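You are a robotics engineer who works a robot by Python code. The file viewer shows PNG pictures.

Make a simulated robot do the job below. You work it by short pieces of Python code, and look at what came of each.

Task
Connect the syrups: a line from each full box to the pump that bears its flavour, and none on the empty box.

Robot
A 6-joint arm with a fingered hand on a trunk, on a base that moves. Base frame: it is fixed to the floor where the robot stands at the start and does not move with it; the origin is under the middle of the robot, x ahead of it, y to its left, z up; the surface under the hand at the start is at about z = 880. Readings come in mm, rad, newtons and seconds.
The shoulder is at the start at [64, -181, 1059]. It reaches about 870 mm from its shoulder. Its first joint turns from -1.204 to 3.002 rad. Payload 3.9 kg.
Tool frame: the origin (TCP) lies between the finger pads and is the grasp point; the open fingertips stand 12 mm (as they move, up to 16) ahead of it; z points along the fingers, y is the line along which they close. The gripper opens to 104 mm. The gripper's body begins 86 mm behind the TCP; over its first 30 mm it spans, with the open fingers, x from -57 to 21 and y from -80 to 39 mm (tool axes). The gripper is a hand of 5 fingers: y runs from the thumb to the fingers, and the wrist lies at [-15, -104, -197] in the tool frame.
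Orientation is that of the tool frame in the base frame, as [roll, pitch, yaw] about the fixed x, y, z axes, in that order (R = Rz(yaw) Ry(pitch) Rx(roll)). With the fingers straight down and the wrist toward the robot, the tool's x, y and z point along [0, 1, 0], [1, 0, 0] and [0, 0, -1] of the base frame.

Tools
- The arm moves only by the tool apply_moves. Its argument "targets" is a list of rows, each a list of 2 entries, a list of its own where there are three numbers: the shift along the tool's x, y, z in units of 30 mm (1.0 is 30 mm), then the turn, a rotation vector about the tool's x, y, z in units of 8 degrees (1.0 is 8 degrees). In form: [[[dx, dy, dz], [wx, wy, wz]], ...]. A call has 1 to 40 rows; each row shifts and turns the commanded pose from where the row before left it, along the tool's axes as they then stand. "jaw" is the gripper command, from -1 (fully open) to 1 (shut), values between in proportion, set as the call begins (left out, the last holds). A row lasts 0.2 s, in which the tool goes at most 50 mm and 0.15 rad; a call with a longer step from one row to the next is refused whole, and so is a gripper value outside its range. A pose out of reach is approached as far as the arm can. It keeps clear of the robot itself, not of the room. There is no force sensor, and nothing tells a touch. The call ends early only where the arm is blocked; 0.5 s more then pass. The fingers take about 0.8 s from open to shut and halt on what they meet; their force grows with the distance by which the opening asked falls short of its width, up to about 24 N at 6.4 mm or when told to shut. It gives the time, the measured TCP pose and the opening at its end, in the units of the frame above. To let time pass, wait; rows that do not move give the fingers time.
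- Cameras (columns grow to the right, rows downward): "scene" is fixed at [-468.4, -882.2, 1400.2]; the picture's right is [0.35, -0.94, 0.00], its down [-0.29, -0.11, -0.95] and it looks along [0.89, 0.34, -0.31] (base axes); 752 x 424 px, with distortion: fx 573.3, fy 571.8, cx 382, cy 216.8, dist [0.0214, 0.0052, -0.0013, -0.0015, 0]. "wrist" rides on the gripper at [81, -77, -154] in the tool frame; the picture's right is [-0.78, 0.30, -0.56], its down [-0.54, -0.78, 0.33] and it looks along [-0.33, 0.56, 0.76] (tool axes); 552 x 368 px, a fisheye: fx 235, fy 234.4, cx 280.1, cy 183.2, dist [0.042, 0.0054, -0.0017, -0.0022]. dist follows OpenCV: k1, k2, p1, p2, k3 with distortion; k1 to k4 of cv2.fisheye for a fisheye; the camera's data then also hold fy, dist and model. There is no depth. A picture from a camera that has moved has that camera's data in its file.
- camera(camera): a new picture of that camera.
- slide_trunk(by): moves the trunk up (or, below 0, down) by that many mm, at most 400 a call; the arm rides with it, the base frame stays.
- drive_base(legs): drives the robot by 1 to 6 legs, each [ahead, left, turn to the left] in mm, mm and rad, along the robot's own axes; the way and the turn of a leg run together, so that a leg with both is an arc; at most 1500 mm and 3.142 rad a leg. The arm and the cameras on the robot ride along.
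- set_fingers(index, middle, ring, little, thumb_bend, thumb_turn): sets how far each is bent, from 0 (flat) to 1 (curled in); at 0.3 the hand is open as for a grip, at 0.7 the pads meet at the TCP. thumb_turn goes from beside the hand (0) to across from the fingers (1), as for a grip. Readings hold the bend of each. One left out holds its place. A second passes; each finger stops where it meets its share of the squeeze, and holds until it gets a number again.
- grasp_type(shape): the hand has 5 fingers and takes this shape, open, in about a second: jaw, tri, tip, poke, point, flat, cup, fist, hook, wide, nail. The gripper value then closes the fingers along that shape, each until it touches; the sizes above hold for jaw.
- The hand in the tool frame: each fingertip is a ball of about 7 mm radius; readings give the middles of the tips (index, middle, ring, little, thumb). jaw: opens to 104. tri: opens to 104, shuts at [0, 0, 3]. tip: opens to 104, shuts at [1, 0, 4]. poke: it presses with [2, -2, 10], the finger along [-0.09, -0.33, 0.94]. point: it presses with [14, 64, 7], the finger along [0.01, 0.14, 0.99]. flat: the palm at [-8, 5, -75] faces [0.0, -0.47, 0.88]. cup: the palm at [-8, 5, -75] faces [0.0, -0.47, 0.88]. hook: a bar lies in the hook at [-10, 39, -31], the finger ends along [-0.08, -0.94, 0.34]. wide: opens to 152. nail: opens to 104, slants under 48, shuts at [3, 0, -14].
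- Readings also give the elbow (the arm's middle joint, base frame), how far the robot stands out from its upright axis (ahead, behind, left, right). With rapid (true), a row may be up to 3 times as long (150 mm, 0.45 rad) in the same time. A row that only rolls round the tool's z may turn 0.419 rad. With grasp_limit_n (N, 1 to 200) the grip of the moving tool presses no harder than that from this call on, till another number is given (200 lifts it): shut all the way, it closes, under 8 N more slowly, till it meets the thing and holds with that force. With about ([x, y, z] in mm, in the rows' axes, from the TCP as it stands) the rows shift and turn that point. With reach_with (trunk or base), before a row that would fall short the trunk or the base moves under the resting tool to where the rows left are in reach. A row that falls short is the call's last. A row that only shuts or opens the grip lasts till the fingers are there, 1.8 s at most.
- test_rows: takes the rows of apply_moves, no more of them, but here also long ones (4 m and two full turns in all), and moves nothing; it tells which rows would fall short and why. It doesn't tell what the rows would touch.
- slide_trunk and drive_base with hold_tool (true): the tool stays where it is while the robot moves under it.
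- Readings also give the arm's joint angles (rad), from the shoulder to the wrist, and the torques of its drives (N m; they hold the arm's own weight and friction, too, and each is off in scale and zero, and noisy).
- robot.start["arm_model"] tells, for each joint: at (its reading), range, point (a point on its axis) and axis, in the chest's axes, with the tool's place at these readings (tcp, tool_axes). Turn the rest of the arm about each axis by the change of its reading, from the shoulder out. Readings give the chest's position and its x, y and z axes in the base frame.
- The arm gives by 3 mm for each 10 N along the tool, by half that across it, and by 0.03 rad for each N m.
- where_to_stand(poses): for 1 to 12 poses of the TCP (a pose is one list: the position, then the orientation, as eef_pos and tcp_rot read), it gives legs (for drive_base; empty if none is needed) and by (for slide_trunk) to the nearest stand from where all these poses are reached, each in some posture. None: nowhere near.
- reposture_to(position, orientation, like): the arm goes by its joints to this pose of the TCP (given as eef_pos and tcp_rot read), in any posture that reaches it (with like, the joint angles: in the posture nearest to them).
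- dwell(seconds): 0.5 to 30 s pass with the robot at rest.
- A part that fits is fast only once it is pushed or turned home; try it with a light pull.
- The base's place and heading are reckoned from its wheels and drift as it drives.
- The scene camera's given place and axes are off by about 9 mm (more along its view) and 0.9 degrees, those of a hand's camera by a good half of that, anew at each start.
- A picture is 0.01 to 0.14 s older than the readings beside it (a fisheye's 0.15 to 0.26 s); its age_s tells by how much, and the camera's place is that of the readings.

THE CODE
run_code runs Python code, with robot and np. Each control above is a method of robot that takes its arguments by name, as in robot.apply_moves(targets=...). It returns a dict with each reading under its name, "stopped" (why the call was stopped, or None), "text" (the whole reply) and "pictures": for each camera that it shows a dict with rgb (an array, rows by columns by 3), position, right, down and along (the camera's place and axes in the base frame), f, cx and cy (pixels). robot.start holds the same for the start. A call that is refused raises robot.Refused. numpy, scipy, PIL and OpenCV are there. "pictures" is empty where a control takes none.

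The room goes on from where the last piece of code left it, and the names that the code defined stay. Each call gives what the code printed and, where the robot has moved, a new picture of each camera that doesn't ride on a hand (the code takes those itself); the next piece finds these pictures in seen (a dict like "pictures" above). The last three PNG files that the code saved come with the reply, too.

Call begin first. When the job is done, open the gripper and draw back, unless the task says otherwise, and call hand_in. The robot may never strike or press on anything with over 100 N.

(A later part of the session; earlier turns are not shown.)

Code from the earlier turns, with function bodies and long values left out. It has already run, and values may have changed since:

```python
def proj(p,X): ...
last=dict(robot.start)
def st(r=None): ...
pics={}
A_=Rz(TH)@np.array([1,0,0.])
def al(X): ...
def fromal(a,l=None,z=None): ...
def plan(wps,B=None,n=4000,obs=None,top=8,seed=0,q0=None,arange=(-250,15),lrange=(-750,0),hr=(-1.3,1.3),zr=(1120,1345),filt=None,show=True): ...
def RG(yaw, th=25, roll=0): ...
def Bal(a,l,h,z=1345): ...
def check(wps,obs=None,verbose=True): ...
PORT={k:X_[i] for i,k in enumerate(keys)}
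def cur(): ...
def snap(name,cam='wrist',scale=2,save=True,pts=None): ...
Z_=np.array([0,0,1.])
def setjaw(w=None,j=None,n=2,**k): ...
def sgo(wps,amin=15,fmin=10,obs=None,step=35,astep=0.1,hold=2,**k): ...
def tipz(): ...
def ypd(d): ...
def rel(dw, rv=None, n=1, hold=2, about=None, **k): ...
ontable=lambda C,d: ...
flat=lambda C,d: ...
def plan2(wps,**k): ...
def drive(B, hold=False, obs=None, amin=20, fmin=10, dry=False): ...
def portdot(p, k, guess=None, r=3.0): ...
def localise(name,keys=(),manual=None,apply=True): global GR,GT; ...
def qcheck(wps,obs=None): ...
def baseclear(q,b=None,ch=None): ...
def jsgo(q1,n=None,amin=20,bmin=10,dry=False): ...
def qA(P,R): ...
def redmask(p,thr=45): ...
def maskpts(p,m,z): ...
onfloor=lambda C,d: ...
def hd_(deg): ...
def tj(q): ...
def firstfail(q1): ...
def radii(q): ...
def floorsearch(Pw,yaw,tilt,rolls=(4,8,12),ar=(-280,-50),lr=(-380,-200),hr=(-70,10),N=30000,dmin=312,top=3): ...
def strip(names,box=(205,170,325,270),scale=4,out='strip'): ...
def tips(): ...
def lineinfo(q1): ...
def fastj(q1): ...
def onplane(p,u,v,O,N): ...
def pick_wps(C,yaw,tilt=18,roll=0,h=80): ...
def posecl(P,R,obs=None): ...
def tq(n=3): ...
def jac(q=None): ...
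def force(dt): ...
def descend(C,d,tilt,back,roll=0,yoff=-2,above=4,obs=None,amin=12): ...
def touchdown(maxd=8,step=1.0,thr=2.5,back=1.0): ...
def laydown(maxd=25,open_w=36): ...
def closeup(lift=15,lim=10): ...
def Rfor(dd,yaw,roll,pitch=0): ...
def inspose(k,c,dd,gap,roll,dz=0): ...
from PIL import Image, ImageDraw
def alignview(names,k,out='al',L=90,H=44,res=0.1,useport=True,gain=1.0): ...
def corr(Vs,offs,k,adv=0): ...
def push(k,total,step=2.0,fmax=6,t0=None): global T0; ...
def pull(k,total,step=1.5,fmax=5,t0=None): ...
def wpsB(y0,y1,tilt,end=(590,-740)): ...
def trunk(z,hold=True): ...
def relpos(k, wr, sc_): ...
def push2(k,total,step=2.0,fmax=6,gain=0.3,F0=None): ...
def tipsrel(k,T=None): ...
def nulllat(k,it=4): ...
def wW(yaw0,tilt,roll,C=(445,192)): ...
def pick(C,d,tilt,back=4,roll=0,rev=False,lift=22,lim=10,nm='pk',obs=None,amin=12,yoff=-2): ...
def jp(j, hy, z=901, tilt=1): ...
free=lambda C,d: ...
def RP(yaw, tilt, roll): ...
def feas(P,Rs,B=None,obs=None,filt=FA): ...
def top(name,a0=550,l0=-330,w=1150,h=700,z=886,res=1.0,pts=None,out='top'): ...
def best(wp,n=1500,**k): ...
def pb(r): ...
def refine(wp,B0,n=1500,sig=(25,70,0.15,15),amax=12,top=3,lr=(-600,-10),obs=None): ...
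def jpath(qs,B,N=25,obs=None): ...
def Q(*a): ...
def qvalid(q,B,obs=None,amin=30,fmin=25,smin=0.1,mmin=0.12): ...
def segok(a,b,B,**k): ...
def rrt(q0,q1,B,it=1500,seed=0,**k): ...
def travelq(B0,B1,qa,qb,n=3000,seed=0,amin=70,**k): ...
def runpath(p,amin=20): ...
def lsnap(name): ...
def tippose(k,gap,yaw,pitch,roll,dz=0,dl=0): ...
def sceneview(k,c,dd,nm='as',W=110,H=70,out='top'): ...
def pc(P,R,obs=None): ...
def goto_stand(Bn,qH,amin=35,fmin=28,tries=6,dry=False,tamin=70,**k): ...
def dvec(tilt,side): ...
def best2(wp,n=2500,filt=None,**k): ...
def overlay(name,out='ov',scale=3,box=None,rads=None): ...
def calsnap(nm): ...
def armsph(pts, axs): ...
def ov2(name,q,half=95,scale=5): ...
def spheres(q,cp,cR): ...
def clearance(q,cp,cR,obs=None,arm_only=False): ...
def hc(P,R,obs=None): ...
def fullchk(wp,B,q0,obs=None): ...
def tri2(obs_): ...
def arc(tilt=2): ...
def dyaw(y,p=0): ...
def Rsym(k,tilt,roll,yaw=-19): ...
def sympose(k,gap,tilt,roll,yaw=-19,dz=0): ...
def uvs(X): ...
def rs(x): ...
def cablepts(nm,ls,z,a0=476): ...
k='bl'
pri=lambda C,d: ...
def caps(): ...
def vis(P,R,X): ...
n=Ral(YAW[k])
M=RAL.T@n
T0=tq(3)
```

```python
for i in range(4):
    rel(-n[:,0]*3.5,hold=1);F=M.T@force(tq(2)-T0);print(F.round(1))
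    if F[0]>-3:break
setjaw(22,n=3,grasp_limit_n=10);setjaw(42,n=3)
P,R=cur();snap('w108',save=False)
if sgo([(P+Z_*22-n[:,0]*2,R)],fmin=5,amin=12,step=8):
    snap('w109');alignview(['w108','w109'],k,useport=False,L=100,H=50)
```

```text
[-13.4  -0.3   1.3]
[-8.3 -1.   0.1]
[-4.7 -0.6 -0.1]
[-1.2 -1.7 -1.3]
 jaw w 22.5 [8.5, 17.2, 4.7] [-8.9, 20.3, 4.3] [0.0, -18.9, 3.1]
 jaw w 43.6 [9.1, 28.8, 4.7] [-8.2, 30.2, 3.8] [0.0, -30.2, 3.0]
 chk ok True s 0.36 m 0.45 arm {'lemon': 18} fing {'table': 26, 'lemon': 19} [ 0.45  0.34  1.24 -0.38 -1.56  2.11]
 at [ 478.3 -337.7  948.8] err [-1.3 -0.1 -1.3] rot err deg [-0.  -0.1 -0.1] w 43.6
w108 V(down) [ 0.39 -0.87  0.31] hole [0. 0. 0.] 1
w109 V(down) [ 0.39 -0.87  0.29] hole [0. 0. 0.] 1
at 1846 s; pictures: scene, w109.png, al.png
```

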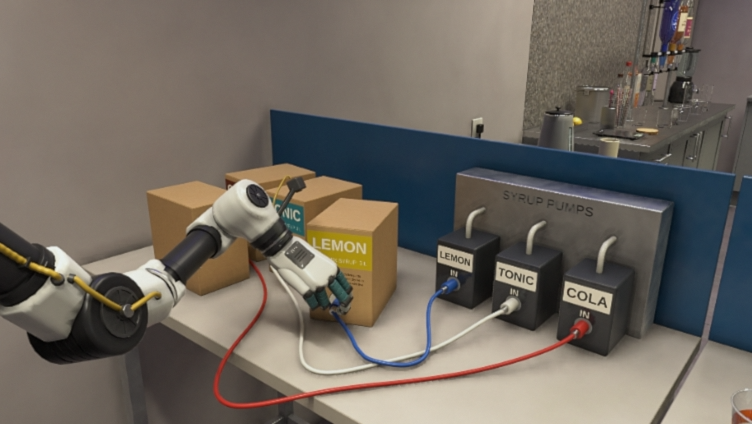

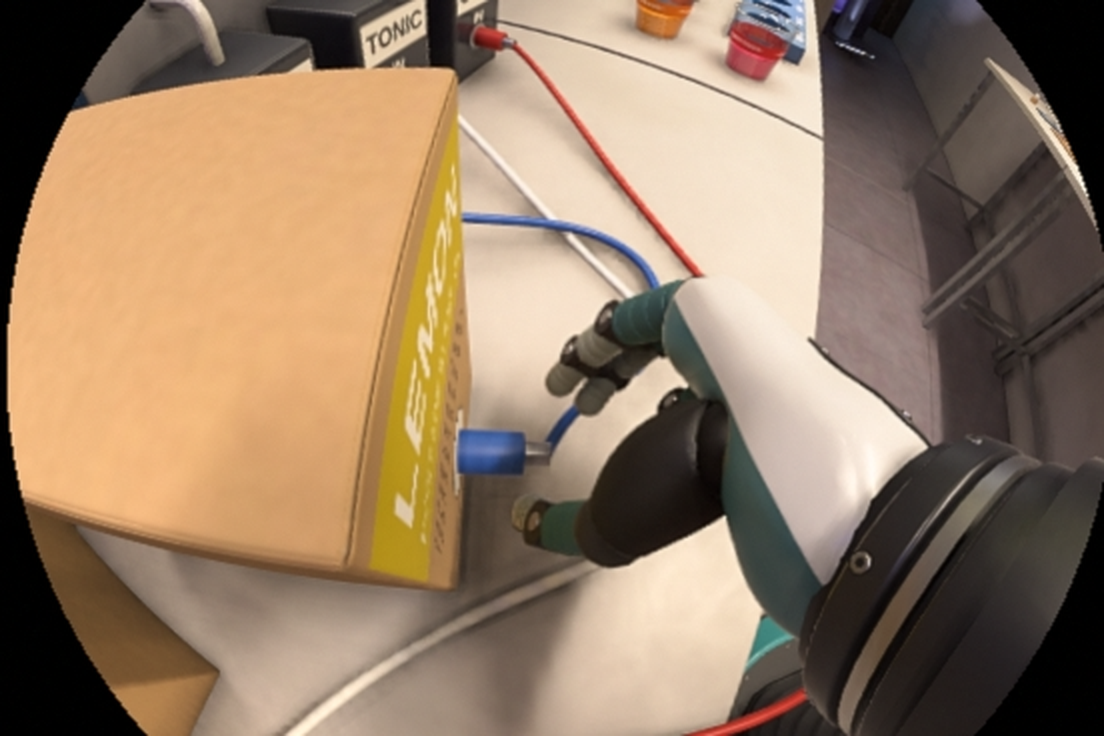

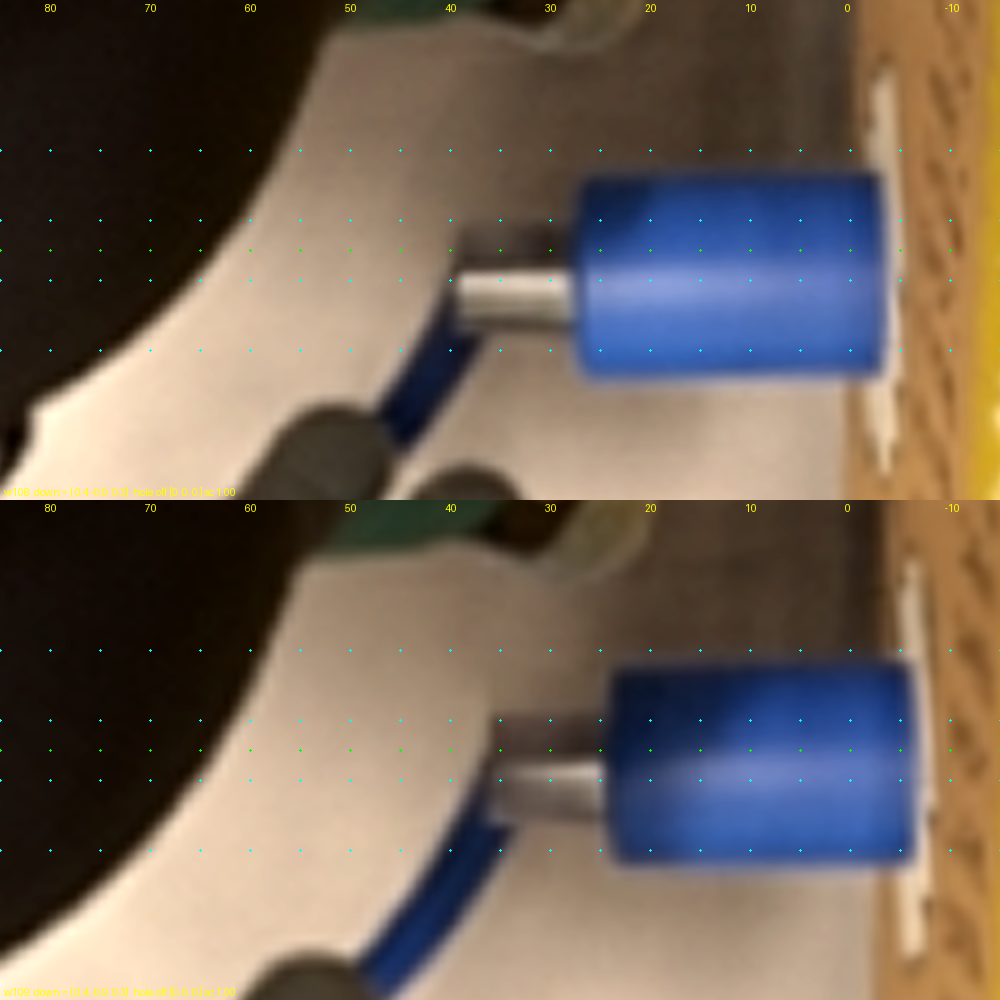

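```python
P,R=cur()
ok=sgo([(P+Z_*25-n[:,0]*30,R),(fromal(450,-420,1000),RG(20,18,15))],fmin=10,amin=15,step=20)
view=[(fromal(450,-420,1000),RG(20,18,15)),(fromal(560,-480,1000),RG(10,15,25)),(fromal(668,-490,985),RG(0,12,22))]
P,R=view[-1];print('cam',al(R@np.array([81,-77,-154.])+P),hc(P,R))
print(check(view[1:]))
rr=plan(view,B=np.array([Bal(a_,l_,h_) for a_ in (-230,-170,-110) for l_ in (-200,-300,-400) for h_ in (0.1,0.27,0.45)]),n=27,q0=last['joint angles'],top=8)
```

```text
chk ok True s 0.24 m 0.30 arm {'lemon': 34} fing {'lemon': 22} [ 0.17  0.83  1.63  0.38 -1.64  1.95]
 at [ 450.3 -419.5 1001. ] err [0.3 0.5 1. ] rot err deg [-0.3 -0.   0. ] w 43.6
cam [ 715.2 -481.3 1169.1] (44.287521480465784, 'pumps', 13)
 IK FAIL at [ 573.5 -481.2  998.1] [ 1.06  0.69  0.    0.35  0.13 -1.27  1.52]
 chk ok False s 0.09 m 0.36 arm {} fing {'pumps': 38} [ 0.94  0.72  0.53  0.21 -1.35  1.56]
(False, 60, 38)
a,l [-110. -300.] h 0.27 z 1345 | sc 0.21 s 0.11 m 0.05 cl 81 [ 0.07  0.51  2.04  0.06 -1.96  2.  ] [ 0.96  0.53  0.54  0.   -1.45  1.84]
a,l [-110. -400.] h 0.27 z 1345 | sc 0.19 s 0.08 m 0.05 cl 83 [ 0.3   0.09  1.84 -0.39 -1.95  1.77] [ 1.09  0.37  0.39 -0.14 -1.42  1.97]
at 1848 s; pictures: scene
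```

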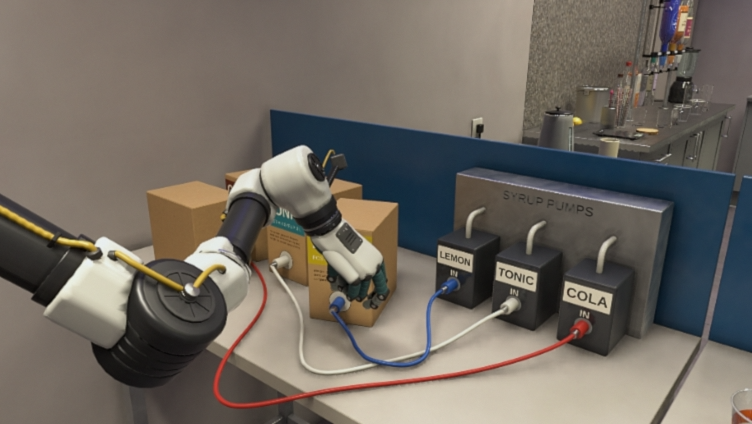

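```python
ok=drive(Bal(-75,-330,0.27),amin=30,fmin=30)
if ok:
    lsnap('w110')
    if sgo([(fromal(668,-490,985),RG(0,12,22))],fmin=20,amin=25,step=20):
        snap('w111')
```

```text
drive chk s 0.24 m 0.36 {} {} tcp end [ 600.7 -549.2 1006.2] [ 0.17  0.83  1.63  0.37 -1.65  1.95]
 base [ -76.  -331.6] 0.273 tcp [ 603.6 -549.4 1000.8] stop None w 43.6
 chk ok True s 0.24 m 0.29 arm {'pumps': 47} fing {'pumps': 38} [ 0.72  0.52  0.99  0.08 -1.68  1.95]
 at [ 668.  -489.7  984.1] err [-0.   0.3 -0.9] rot err deg [ 0.3  0.  -0.1] w 43.6
at 1852 s; pictures: scene, w110.png, w111.png
```

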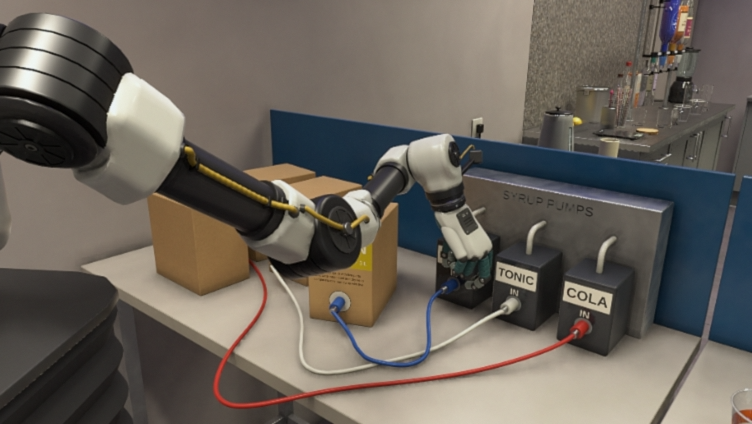

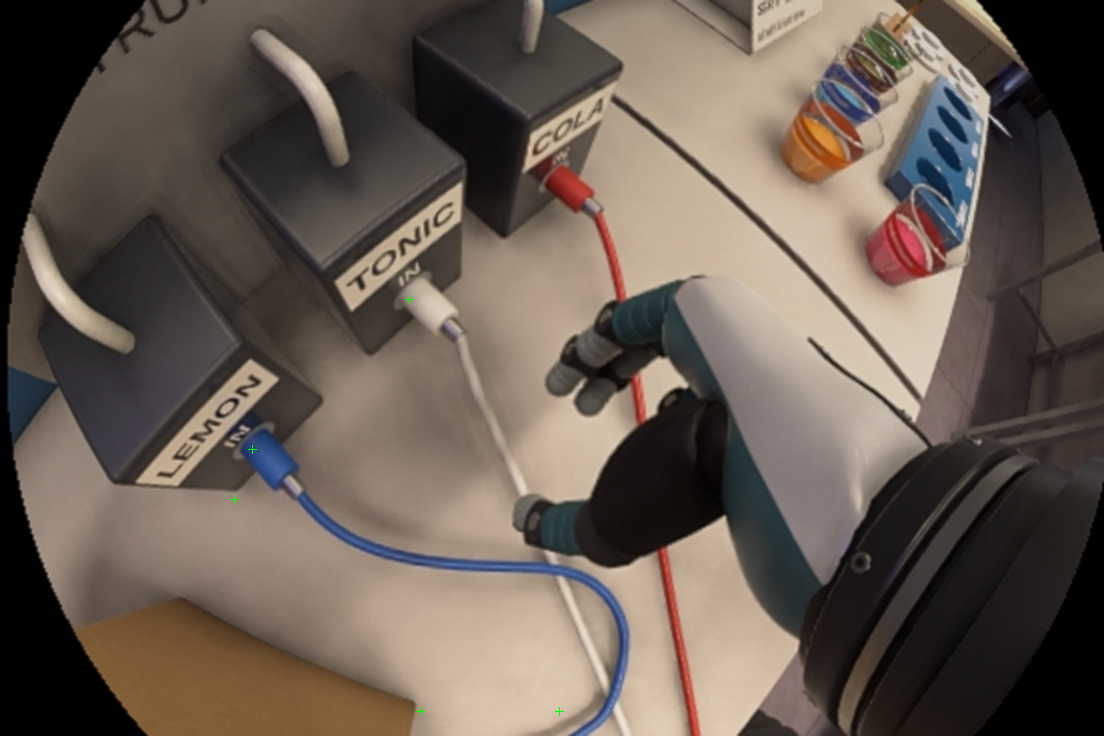

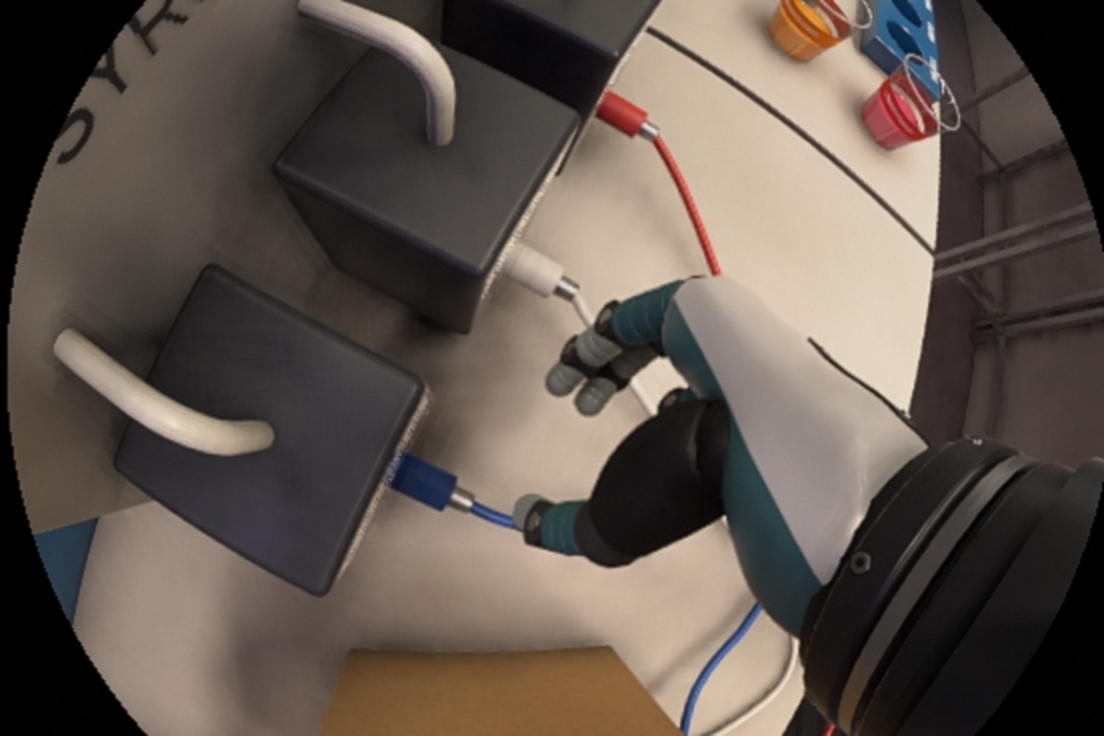

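```python
ims=[]
for k_ in ('pl','pt','pc'):
    alignview(['w111'],k_,useport=False,L=70,H=40,out='tmp');ims.append(np.array(Image.open('tmp.png')))
Image.fromarray(np.vstack(ims)).save('al.png')
import os;os.remove('tmp.png')
```

```text
w111 V(down) [-0.   -0.99 -0.17] hole [0. 0. 0.] 1
w111 V(down) [-0.   -0.94  0.33] hole [0. 0. 0.] 1
w111 V(down) [-0.    0.75 -0.66] hole [0. 0. 0.] 1
at 1852 s; pictures: al.png
```

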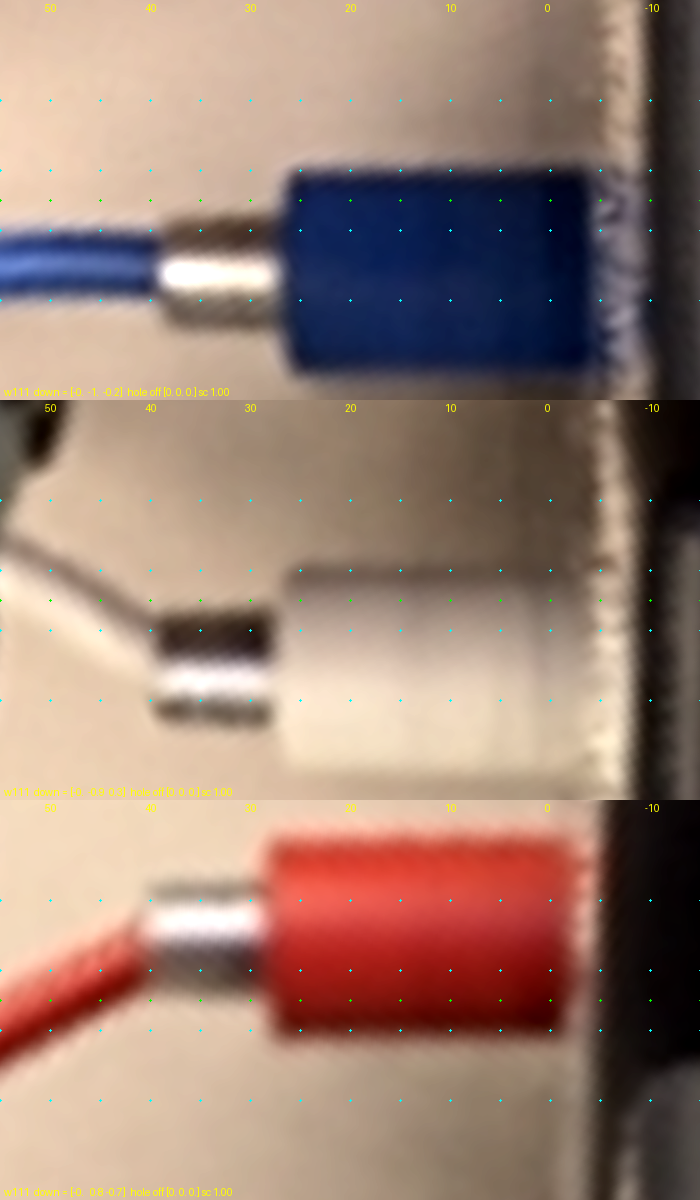

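```python
localise('w110',manual={'pl':(254,444),'pt':(413,295),'pc':(557,180)})
Rv=RG(0,12,22)
for l_ in (-600,-640):
    print(check([(fromal(668,l_,985),Rv)]))
if sgo([(fromal(664,-600,985),Rv)],fmin=20,amin=25,step=25):
    snap('w112');ims=[]
    for k_ in ('pt','pc'):
        alignview(['w112'],k_,useport=False,L=70,H=40,out='tmp');ims.append(np.array(Image.open('tmp.png')))
    Image.fromarray(np.vstack(ims)).save('al.png');os.remove('tmp.png')
```

```text
localise base shift [-2.5 -5.5 -0.7] yaw 0.65 tcp shift [-0.7  2.9 -0.7] res px [[0.3, -0.3], [0.3, -0.1], [-0.8, 0.6]]
 chk ok True s 0.20 m 0.33 arm {'pumps': 45} fing {'pumps': 38} [ 0.62  0.74  0.97  0.28 -1.6   1.87]
(np.True_, 45, 38)
 chk ok True s 0.17 m 0.33 arm {'pumps': 45} fing {'pumps': 38} [ 0.61  0.8   0.92  0.34 -1.55  1.83]
(np.True_, 45, 38)
 chk ok True s 0.20 m 0.33 arm {'pumps': 45} fing {'pumps': 38} [ 0.59  0.75  1.01  0.3  -1.61  1.89]
 at [ 665.  -600.1  984.8] err [ 1.  -0.1 -0.2] rot err deg [-0.1 -0.2  0.1] w 43.6
w112 V(down) [-0.   -1.   -0.09] hole [0. 0. 0.] 1
w112 V(down) [-0.   -0.92  0.39] hole [0. 0. 0.] 1
at 1854 s; pictures: scene, w112.png, al.png
```

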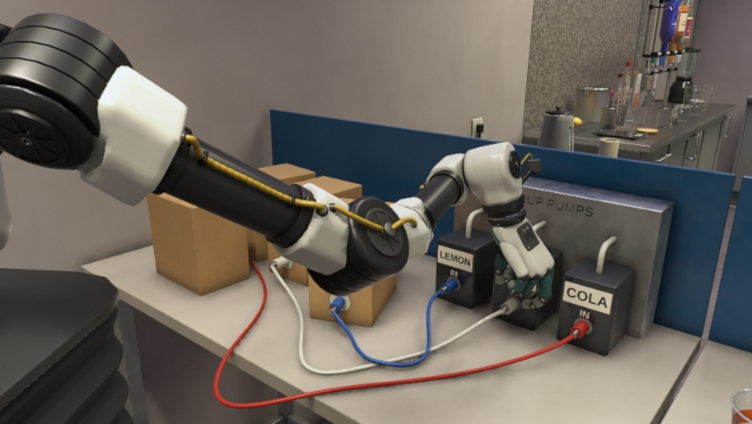

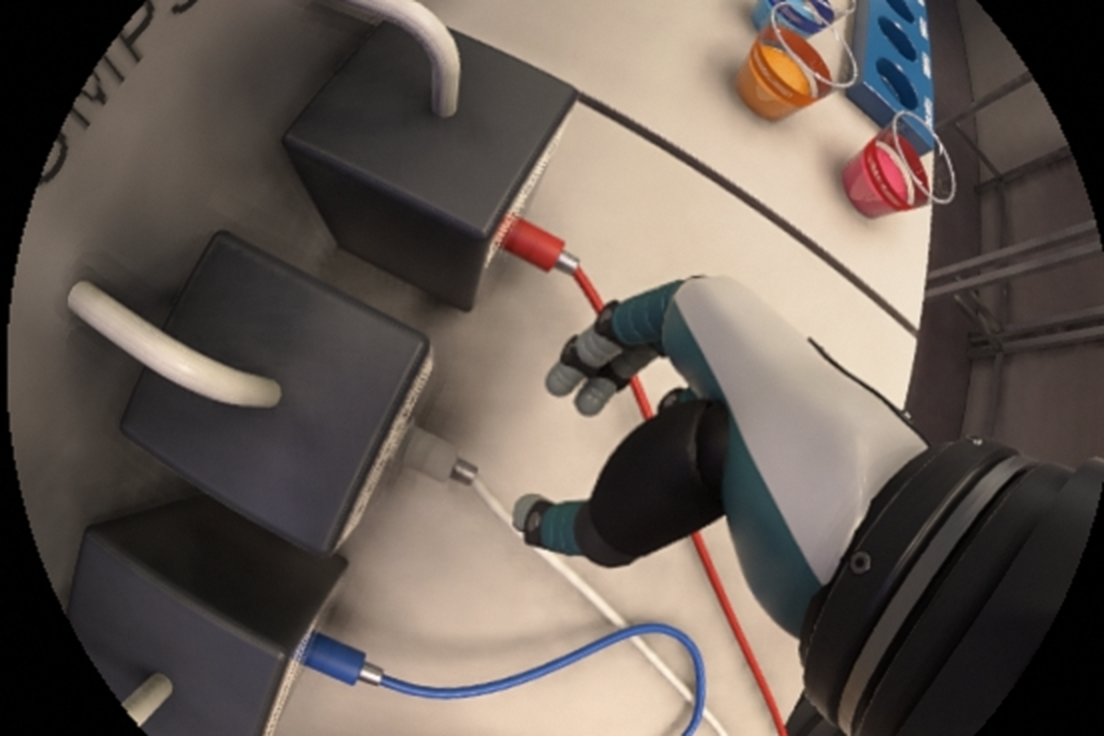

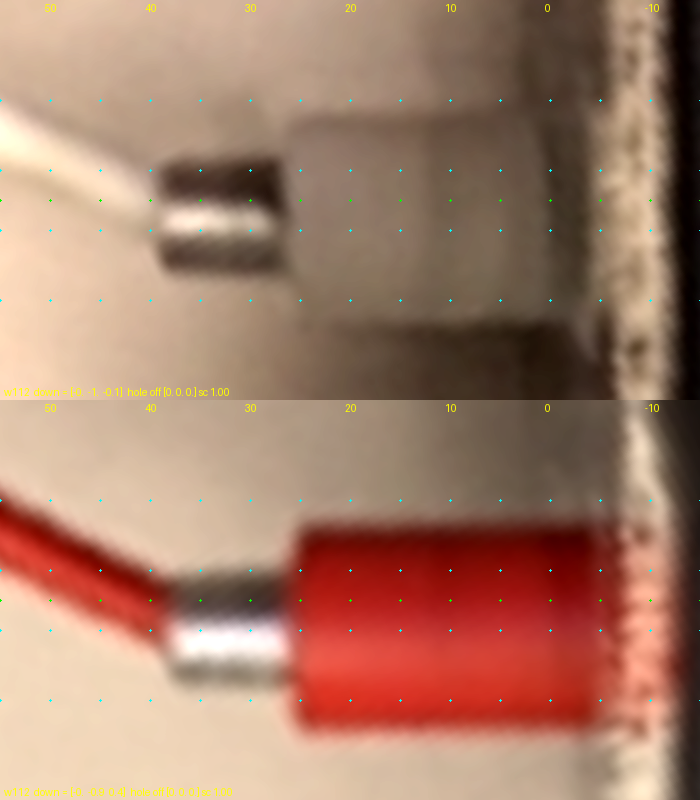

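```python
wps=[(fromal(620,-560,1060),RG(5,20,22)),(fromal(590,-480,1130),RG(15,30,15))]
check(wps)
for yaw_,tilt_,roll_ in ((15,25,10),(30,25,0),(30,35,0),(20,40,0),(45,30,0)):
    v=[(fromal(590,-480,1130),RG(15,30,15)),(fromal(570,-110,1115),RG(yaw_,tilt_,roll_))]
    print(yaw_,tilt_,roll_,al(v[1][1]@np.array([81,-77,-154.])+v[1][0]))
    plan(v,B=np.array([Bal(a_,l_,h_) for a_ in (-200,-130,-75) for l_ in (-100,-200,-330) for h_ in (0.27,0.5)]),n=18,q0=last['joint angles'],top=2)
```

```text
chk ok True s 0.19 m 0.02 arm {'pumps': 48} fing {} [ 0.38  0.71  1.9   0.18 -1.99  2.09]
15 25 10 [ 566.2  -63.8 1299.5]
a,l [-200. -200.] h 0.27 z 1345 | sc 1.11 s 0.18 m 0.33 cl 153 [ 0.65  0.86  1.22  0.28 -1.54  1.78] [ 1.16  0.04  0.59 -0.56 -1.54  2.01]
a,l [-200. -100.] h 0.27 z 1345 | sc 0.91 s 0.15 m 0.31 cl 124 [ 0.59  1.05  1.06  0.48 -1.38  1.68] [ 0.96  0.21  0.98 -0.43 -1.66  1.83]
30 25 0 [ 538.7  -39.2 1288.8]
a,l [-200. -200.] h 0.27 z 1345 | sc 1.30 s 0.22 m 0.38 cl 135 [ 0.65  0.86  1.22  0.28 -1.54  1.78] [ 1.03  0.03  0.79 -0.65 -1.46  1.72]
a,l [-200. -100.] h 0.27 z 1345 | sc 0.93 s 0.15 m 0.40 cl 118 [ 0.59  1.05  1.06  0.48 -1.38  1.68] [ 0.86  0.21  1.12 -0.49 -1.54  1.57]
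30 35 0 [ 512.5  -54.3 1287.6]
a,l [-200. -200.] h 0.27 z 1345 | sc 1.34 s 0.22 m 0.41 cl 118 [ 0.65  0.86  1.22  0.28 -1.54  1.78] [ 0.9   0.03  0.99 -0.67 -1.38  1.79]
a,l [-200. -100.] h 0.27 z 1345 | sc 0.95 s 0.15 m 0.46 cl 116 [ 0.59  1.05  1.06  0.48 -1.38  1.68] [ 0.74  0.22  1.28 -0.47 -1.45  1.67]
20 40 0 [ 509.   -50.3 1285. ]
a,l [-200. -200.] h 0.27 z 1345 | sc 1.33 s 0.22 m 0.40 cl 104 [ 0.65  0.86  1.22  0.28 -1.54  1.78] [ 0.91  0.    0.91 -0.8  -1.38  2.04]
a,l [-200. -100.] h 0.27 z 1345 | sc 0.95 s 0.15 m 0.45 cl 102 [ 0.59  1.05  1.06  0.48 -1.38  1.68] [ 0.74  0.18  1.22 -0.62 -1.44  1.89]
45 30 0 [ 510.7  -60.4 1288.9]
a,l [-200. -200.] h 0.27 z 1345 | sc 1.34 s 0.22 m 0.43 cl 138 [ 0.65  0.86  1.22  0.28 -1.54  1.78] [ 0.88  0.09  1.09 -0.47 -1.35  1.47]
a,l [-200. -100.] h 0.27 z 1345 | sc 0.96 s 0.15 m 0.49 cl 134 [ 0.59  1.05  1.06  0.48 -1.38  1.68] [ 0.73  0.3   1.34 -0.25 -1.43  1.39]
at 1854 s; pictures: none, as the robot has not moved
```

```python
ok=sgo([(fromal(650,-580,1060),RG(8,22,18)),(fromal(660,-540,1140),RG(20,32,10))],fmin=25,amin=30,step=25)
if ok: ok=drive(Bal(-200,-200,0.27),amin=40,fmin=40)
if ok: ok=sgo([(fromal(570,-300,1140),RG(25,28,5)),(fromal(572,-100,1125),RG(20,25,5))],fmin=35,amin=40,step=30)
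if ok:
    snap('w113',scale=2)
```

```text
chk ok True s 0.21 m 0.29 arm {'pumps': 48} fing {} [ 0.42  0.86  1.66  0.25 -1.71  1.94]
 at [ 659.2 -540.1 1140.9] err [-0.8 -0.1  0.9] rot err deg [-0.3  0.1  0.3] w 43.6
 drive chk s 0.22 m 0.29 {} {} tcp end [ 531.5 -413.3 1147.8] [ 0.42  0.85  1.66  0.24 -1.72  1.94]
 base [-206.5 -198.4] 0.274 tcp [ 530.5 -412.4 1140.1] stop None w 43.6
 chk ok True s 0.18 m 0.27 arm {} fing {'tonic': 38} [ 1.18  0.02  0.56 -0.64 -1.5   1.94]
 at [ 572.8  -99.  1125.7] err [0.8 1.  0.7] rot err deg [-0.2 -0.1 -0. ] w 43.6
at 1862 s; pictures: scene, w113.png
```

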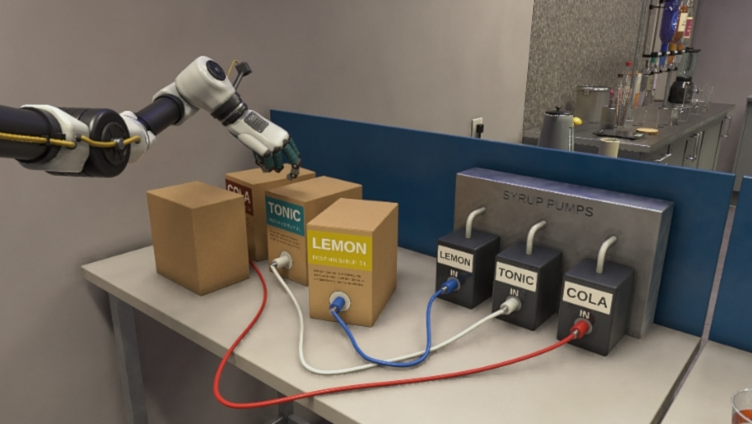

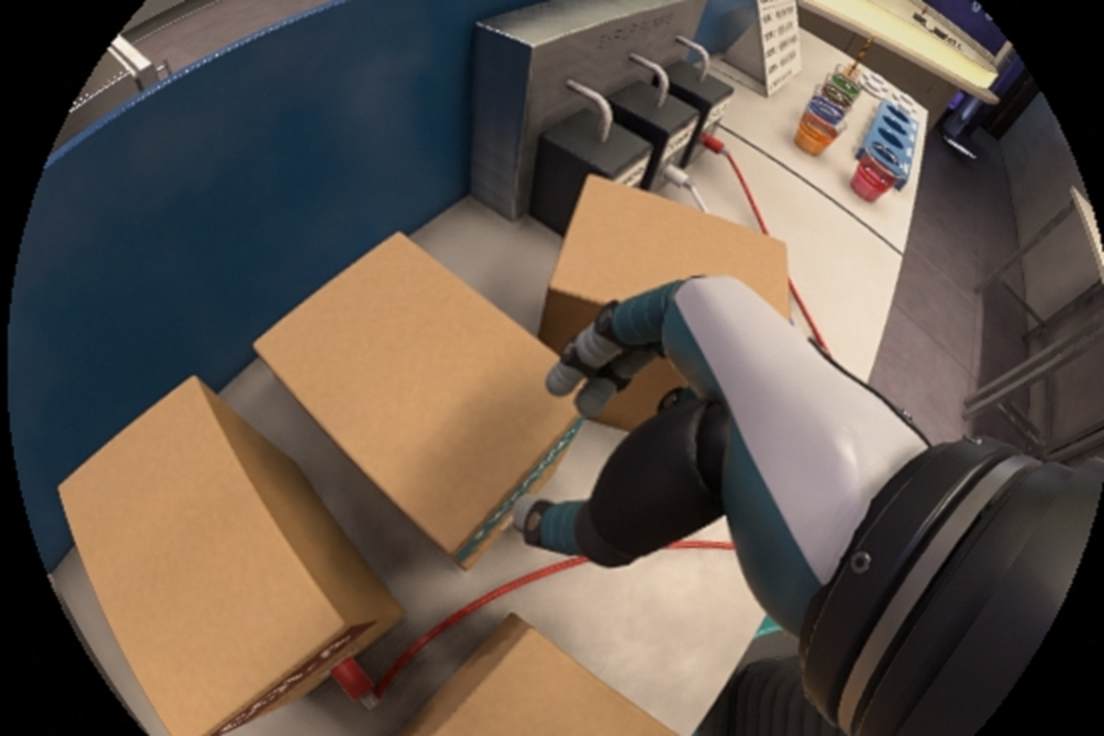

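```python
setjaw(j=-1,n=5)
sgo([(fromal(570,-160,1130),RG(20,25,5))],fmin=30,amin=40,step=30)
snap('w114',scale=2)
a=pics['w113']['rgb'][305:365,150:210];b=pics['w114']['rgb']
u,v=proj(pics['w114'],PORT['bt']-A_*15)[0].astype(int);b=b[v-30:v+30,u-30:u+30]
Image.fromarray(np.hstack([a,b])).resize((1200,600),Image.BICUBIC).save('cmp.png')
```

```text
jaw w 99.2 [9.1, 59.2, 3.4] [-8.0, 58.6, 4.4] [-0.3, -58.8, 2.1]
 chk ok True s 0.18 m 0.41 arm {} fing {'tonic': 35} [ 1.03  0.12  0.88 -0.57 -1.6   1.79]
 at [ 569.5 -159.5 1128.8] err [-0.5  0.5 -1.2] rot err deg [ 0.2  0.2 -0.2] w 99.2
at 1869 s; pictures: scene, w114.png, cmp.png
```

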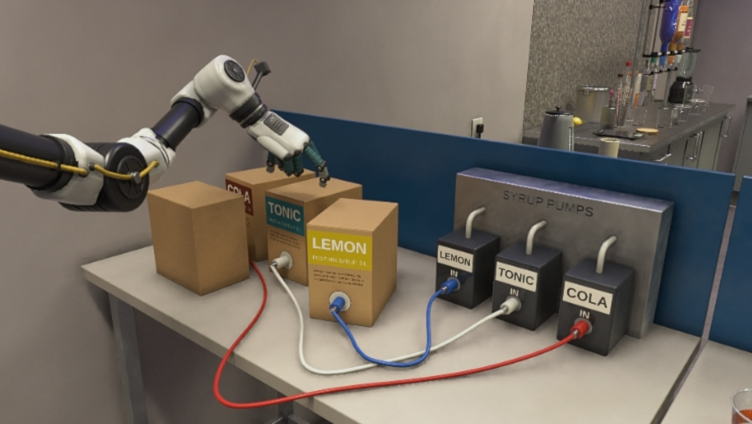

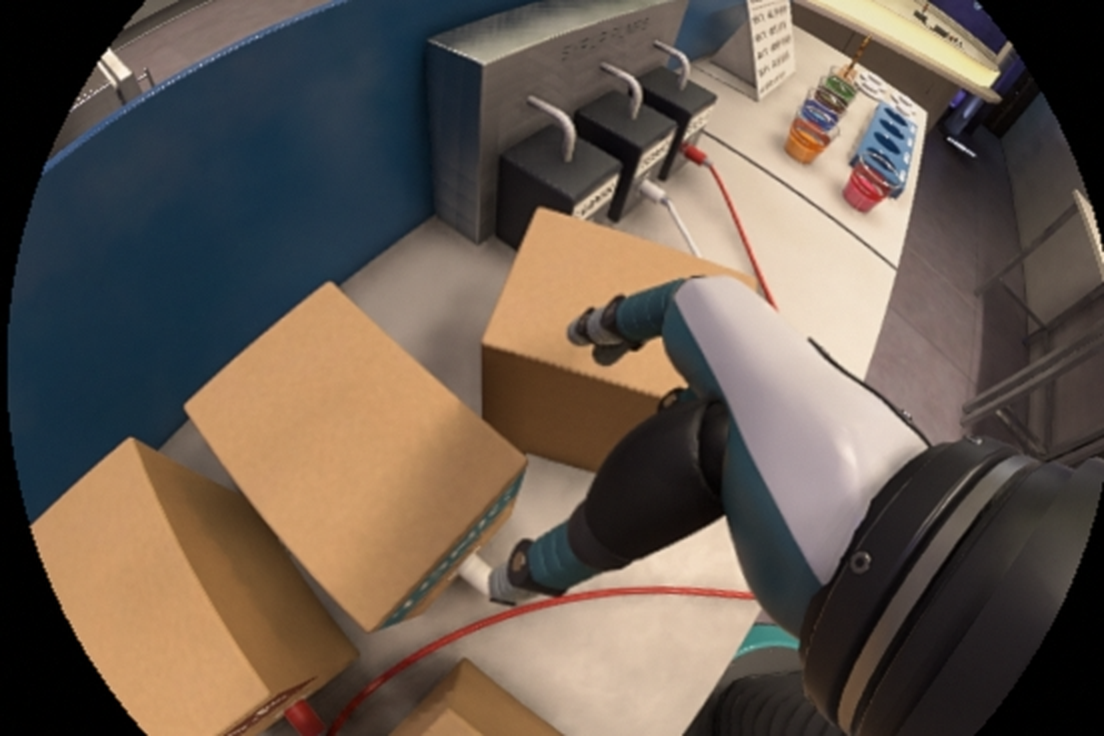

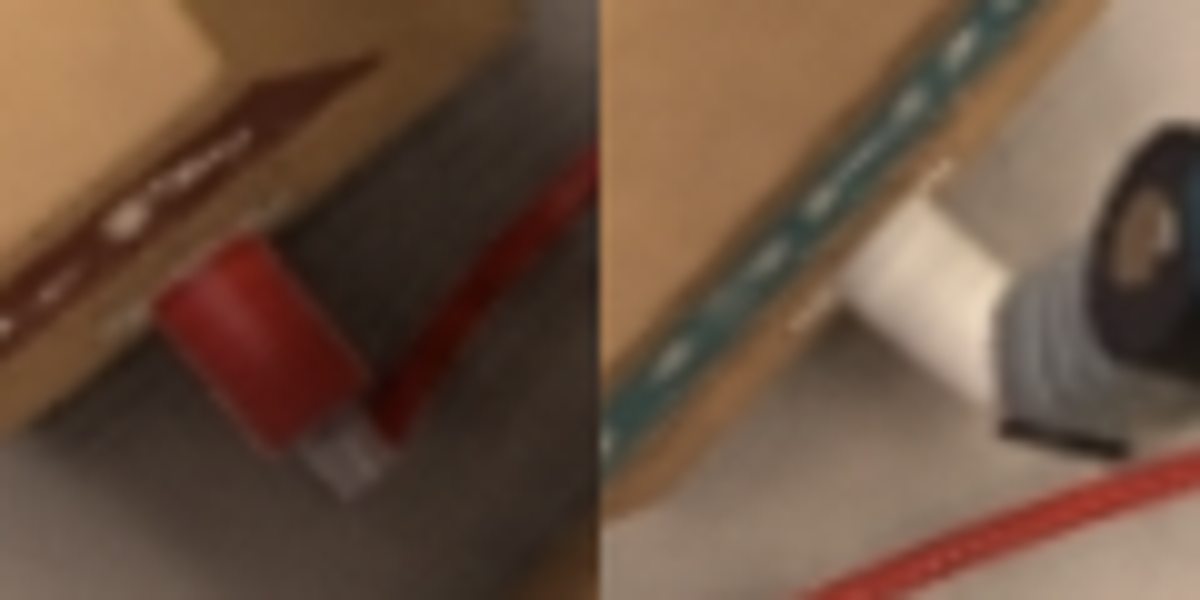

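```python
ok=sgo([(fromal(480,-250,1160),RG(30,40,0)),(fromal(380,-300,1170),RG(35,48,0))],fmin=30,amin=40,step=30)
robot.dwell(seconds=3)
snap('sF','scene',save=False)
s0=robot.start['pictures']['scene']['rgb'];s1=pics['sF']['rgb']
Image.fromarray(np.vstack([s0[130:424,60:752],s1[130:424,60:752]])).resize((692*2,588*2),Image.BICUBIC).save('cmp.png')
st()
```

```text
chk ok True s 0.10 m 0.12 arm {} fing {'lemon': 39} [ 0.    0.7   2.39 -0.12 -1.74  2.05]
 at [ 380.3 -300.3 1170.8] err [ 0.3 -0.3  0.8] rot err deg [-0.  -0.1 -0.1] w 99.2
t 1872.3 pos [252.2, -447.1, 1170.8] rot [3.14, -0.839, 0.197] w 99.2 stop None 
  q [0.023, 0.668, 0.0, 2.377, -0.136, -1.742, 2.014] tau [5.51, 5.92, -0.09, 5.19, -1.15, 0.36, -0.07] elbow [-123.0, -489.8, 1088.1]
at 1875 s; pictures: scene, cmp.png
```

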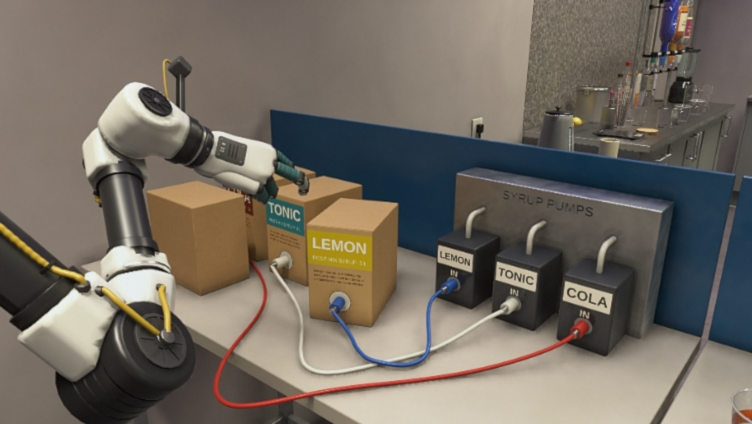

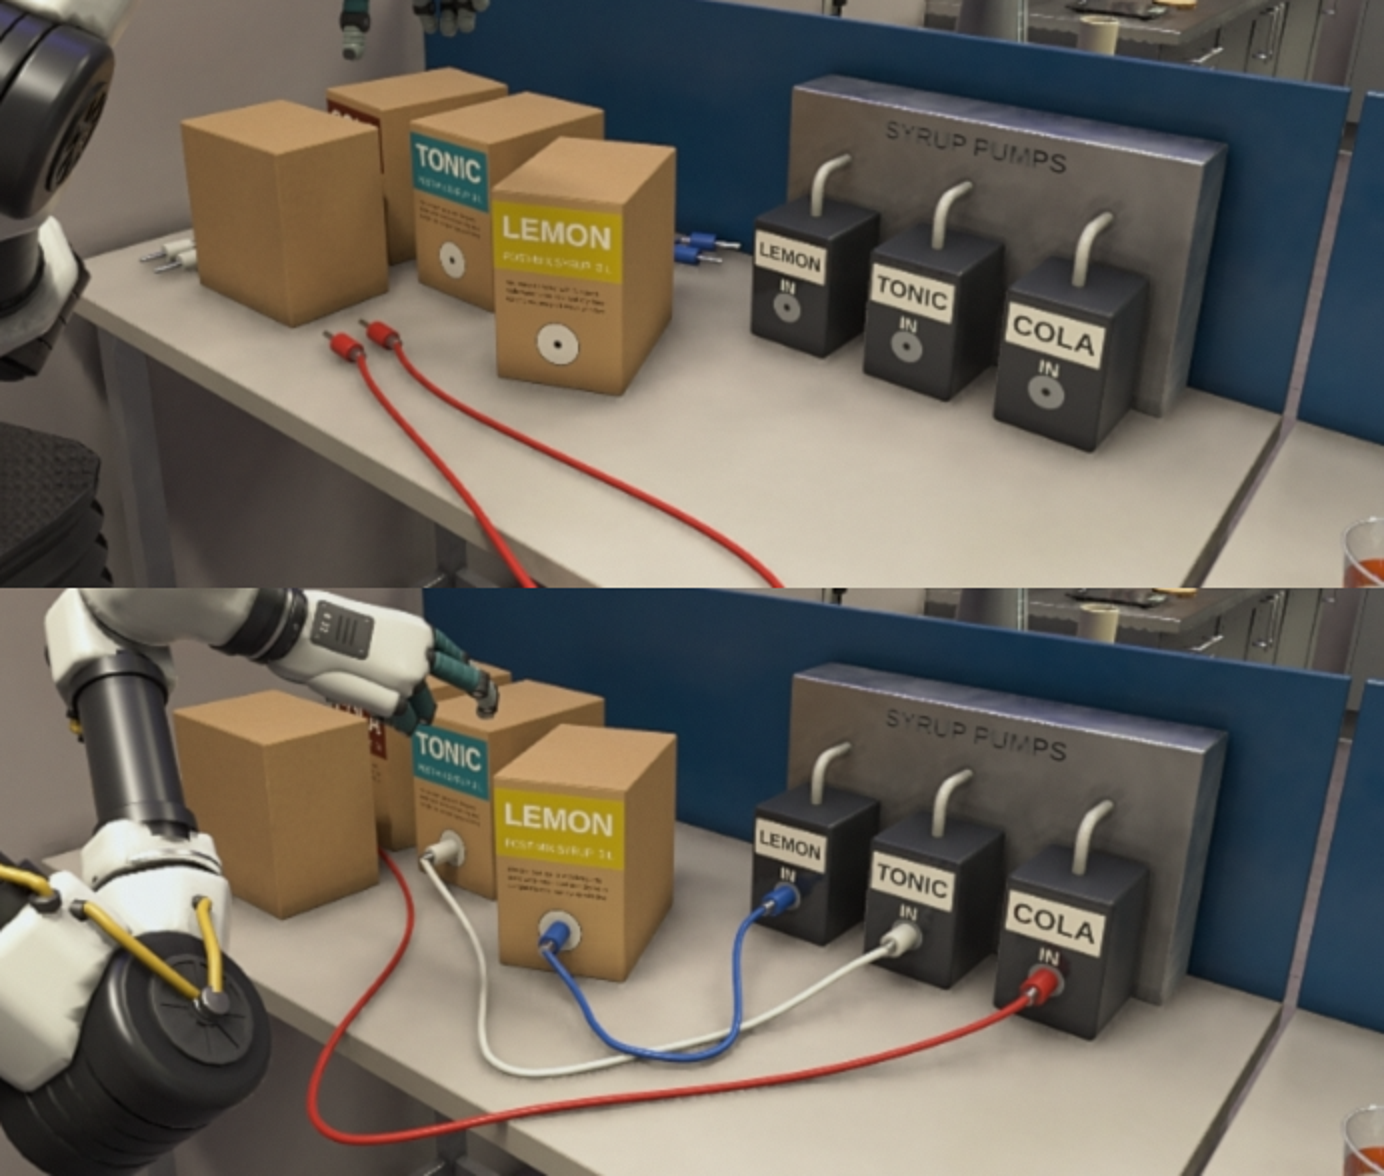

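Request:
hand_in()

```text
Handed in.
```

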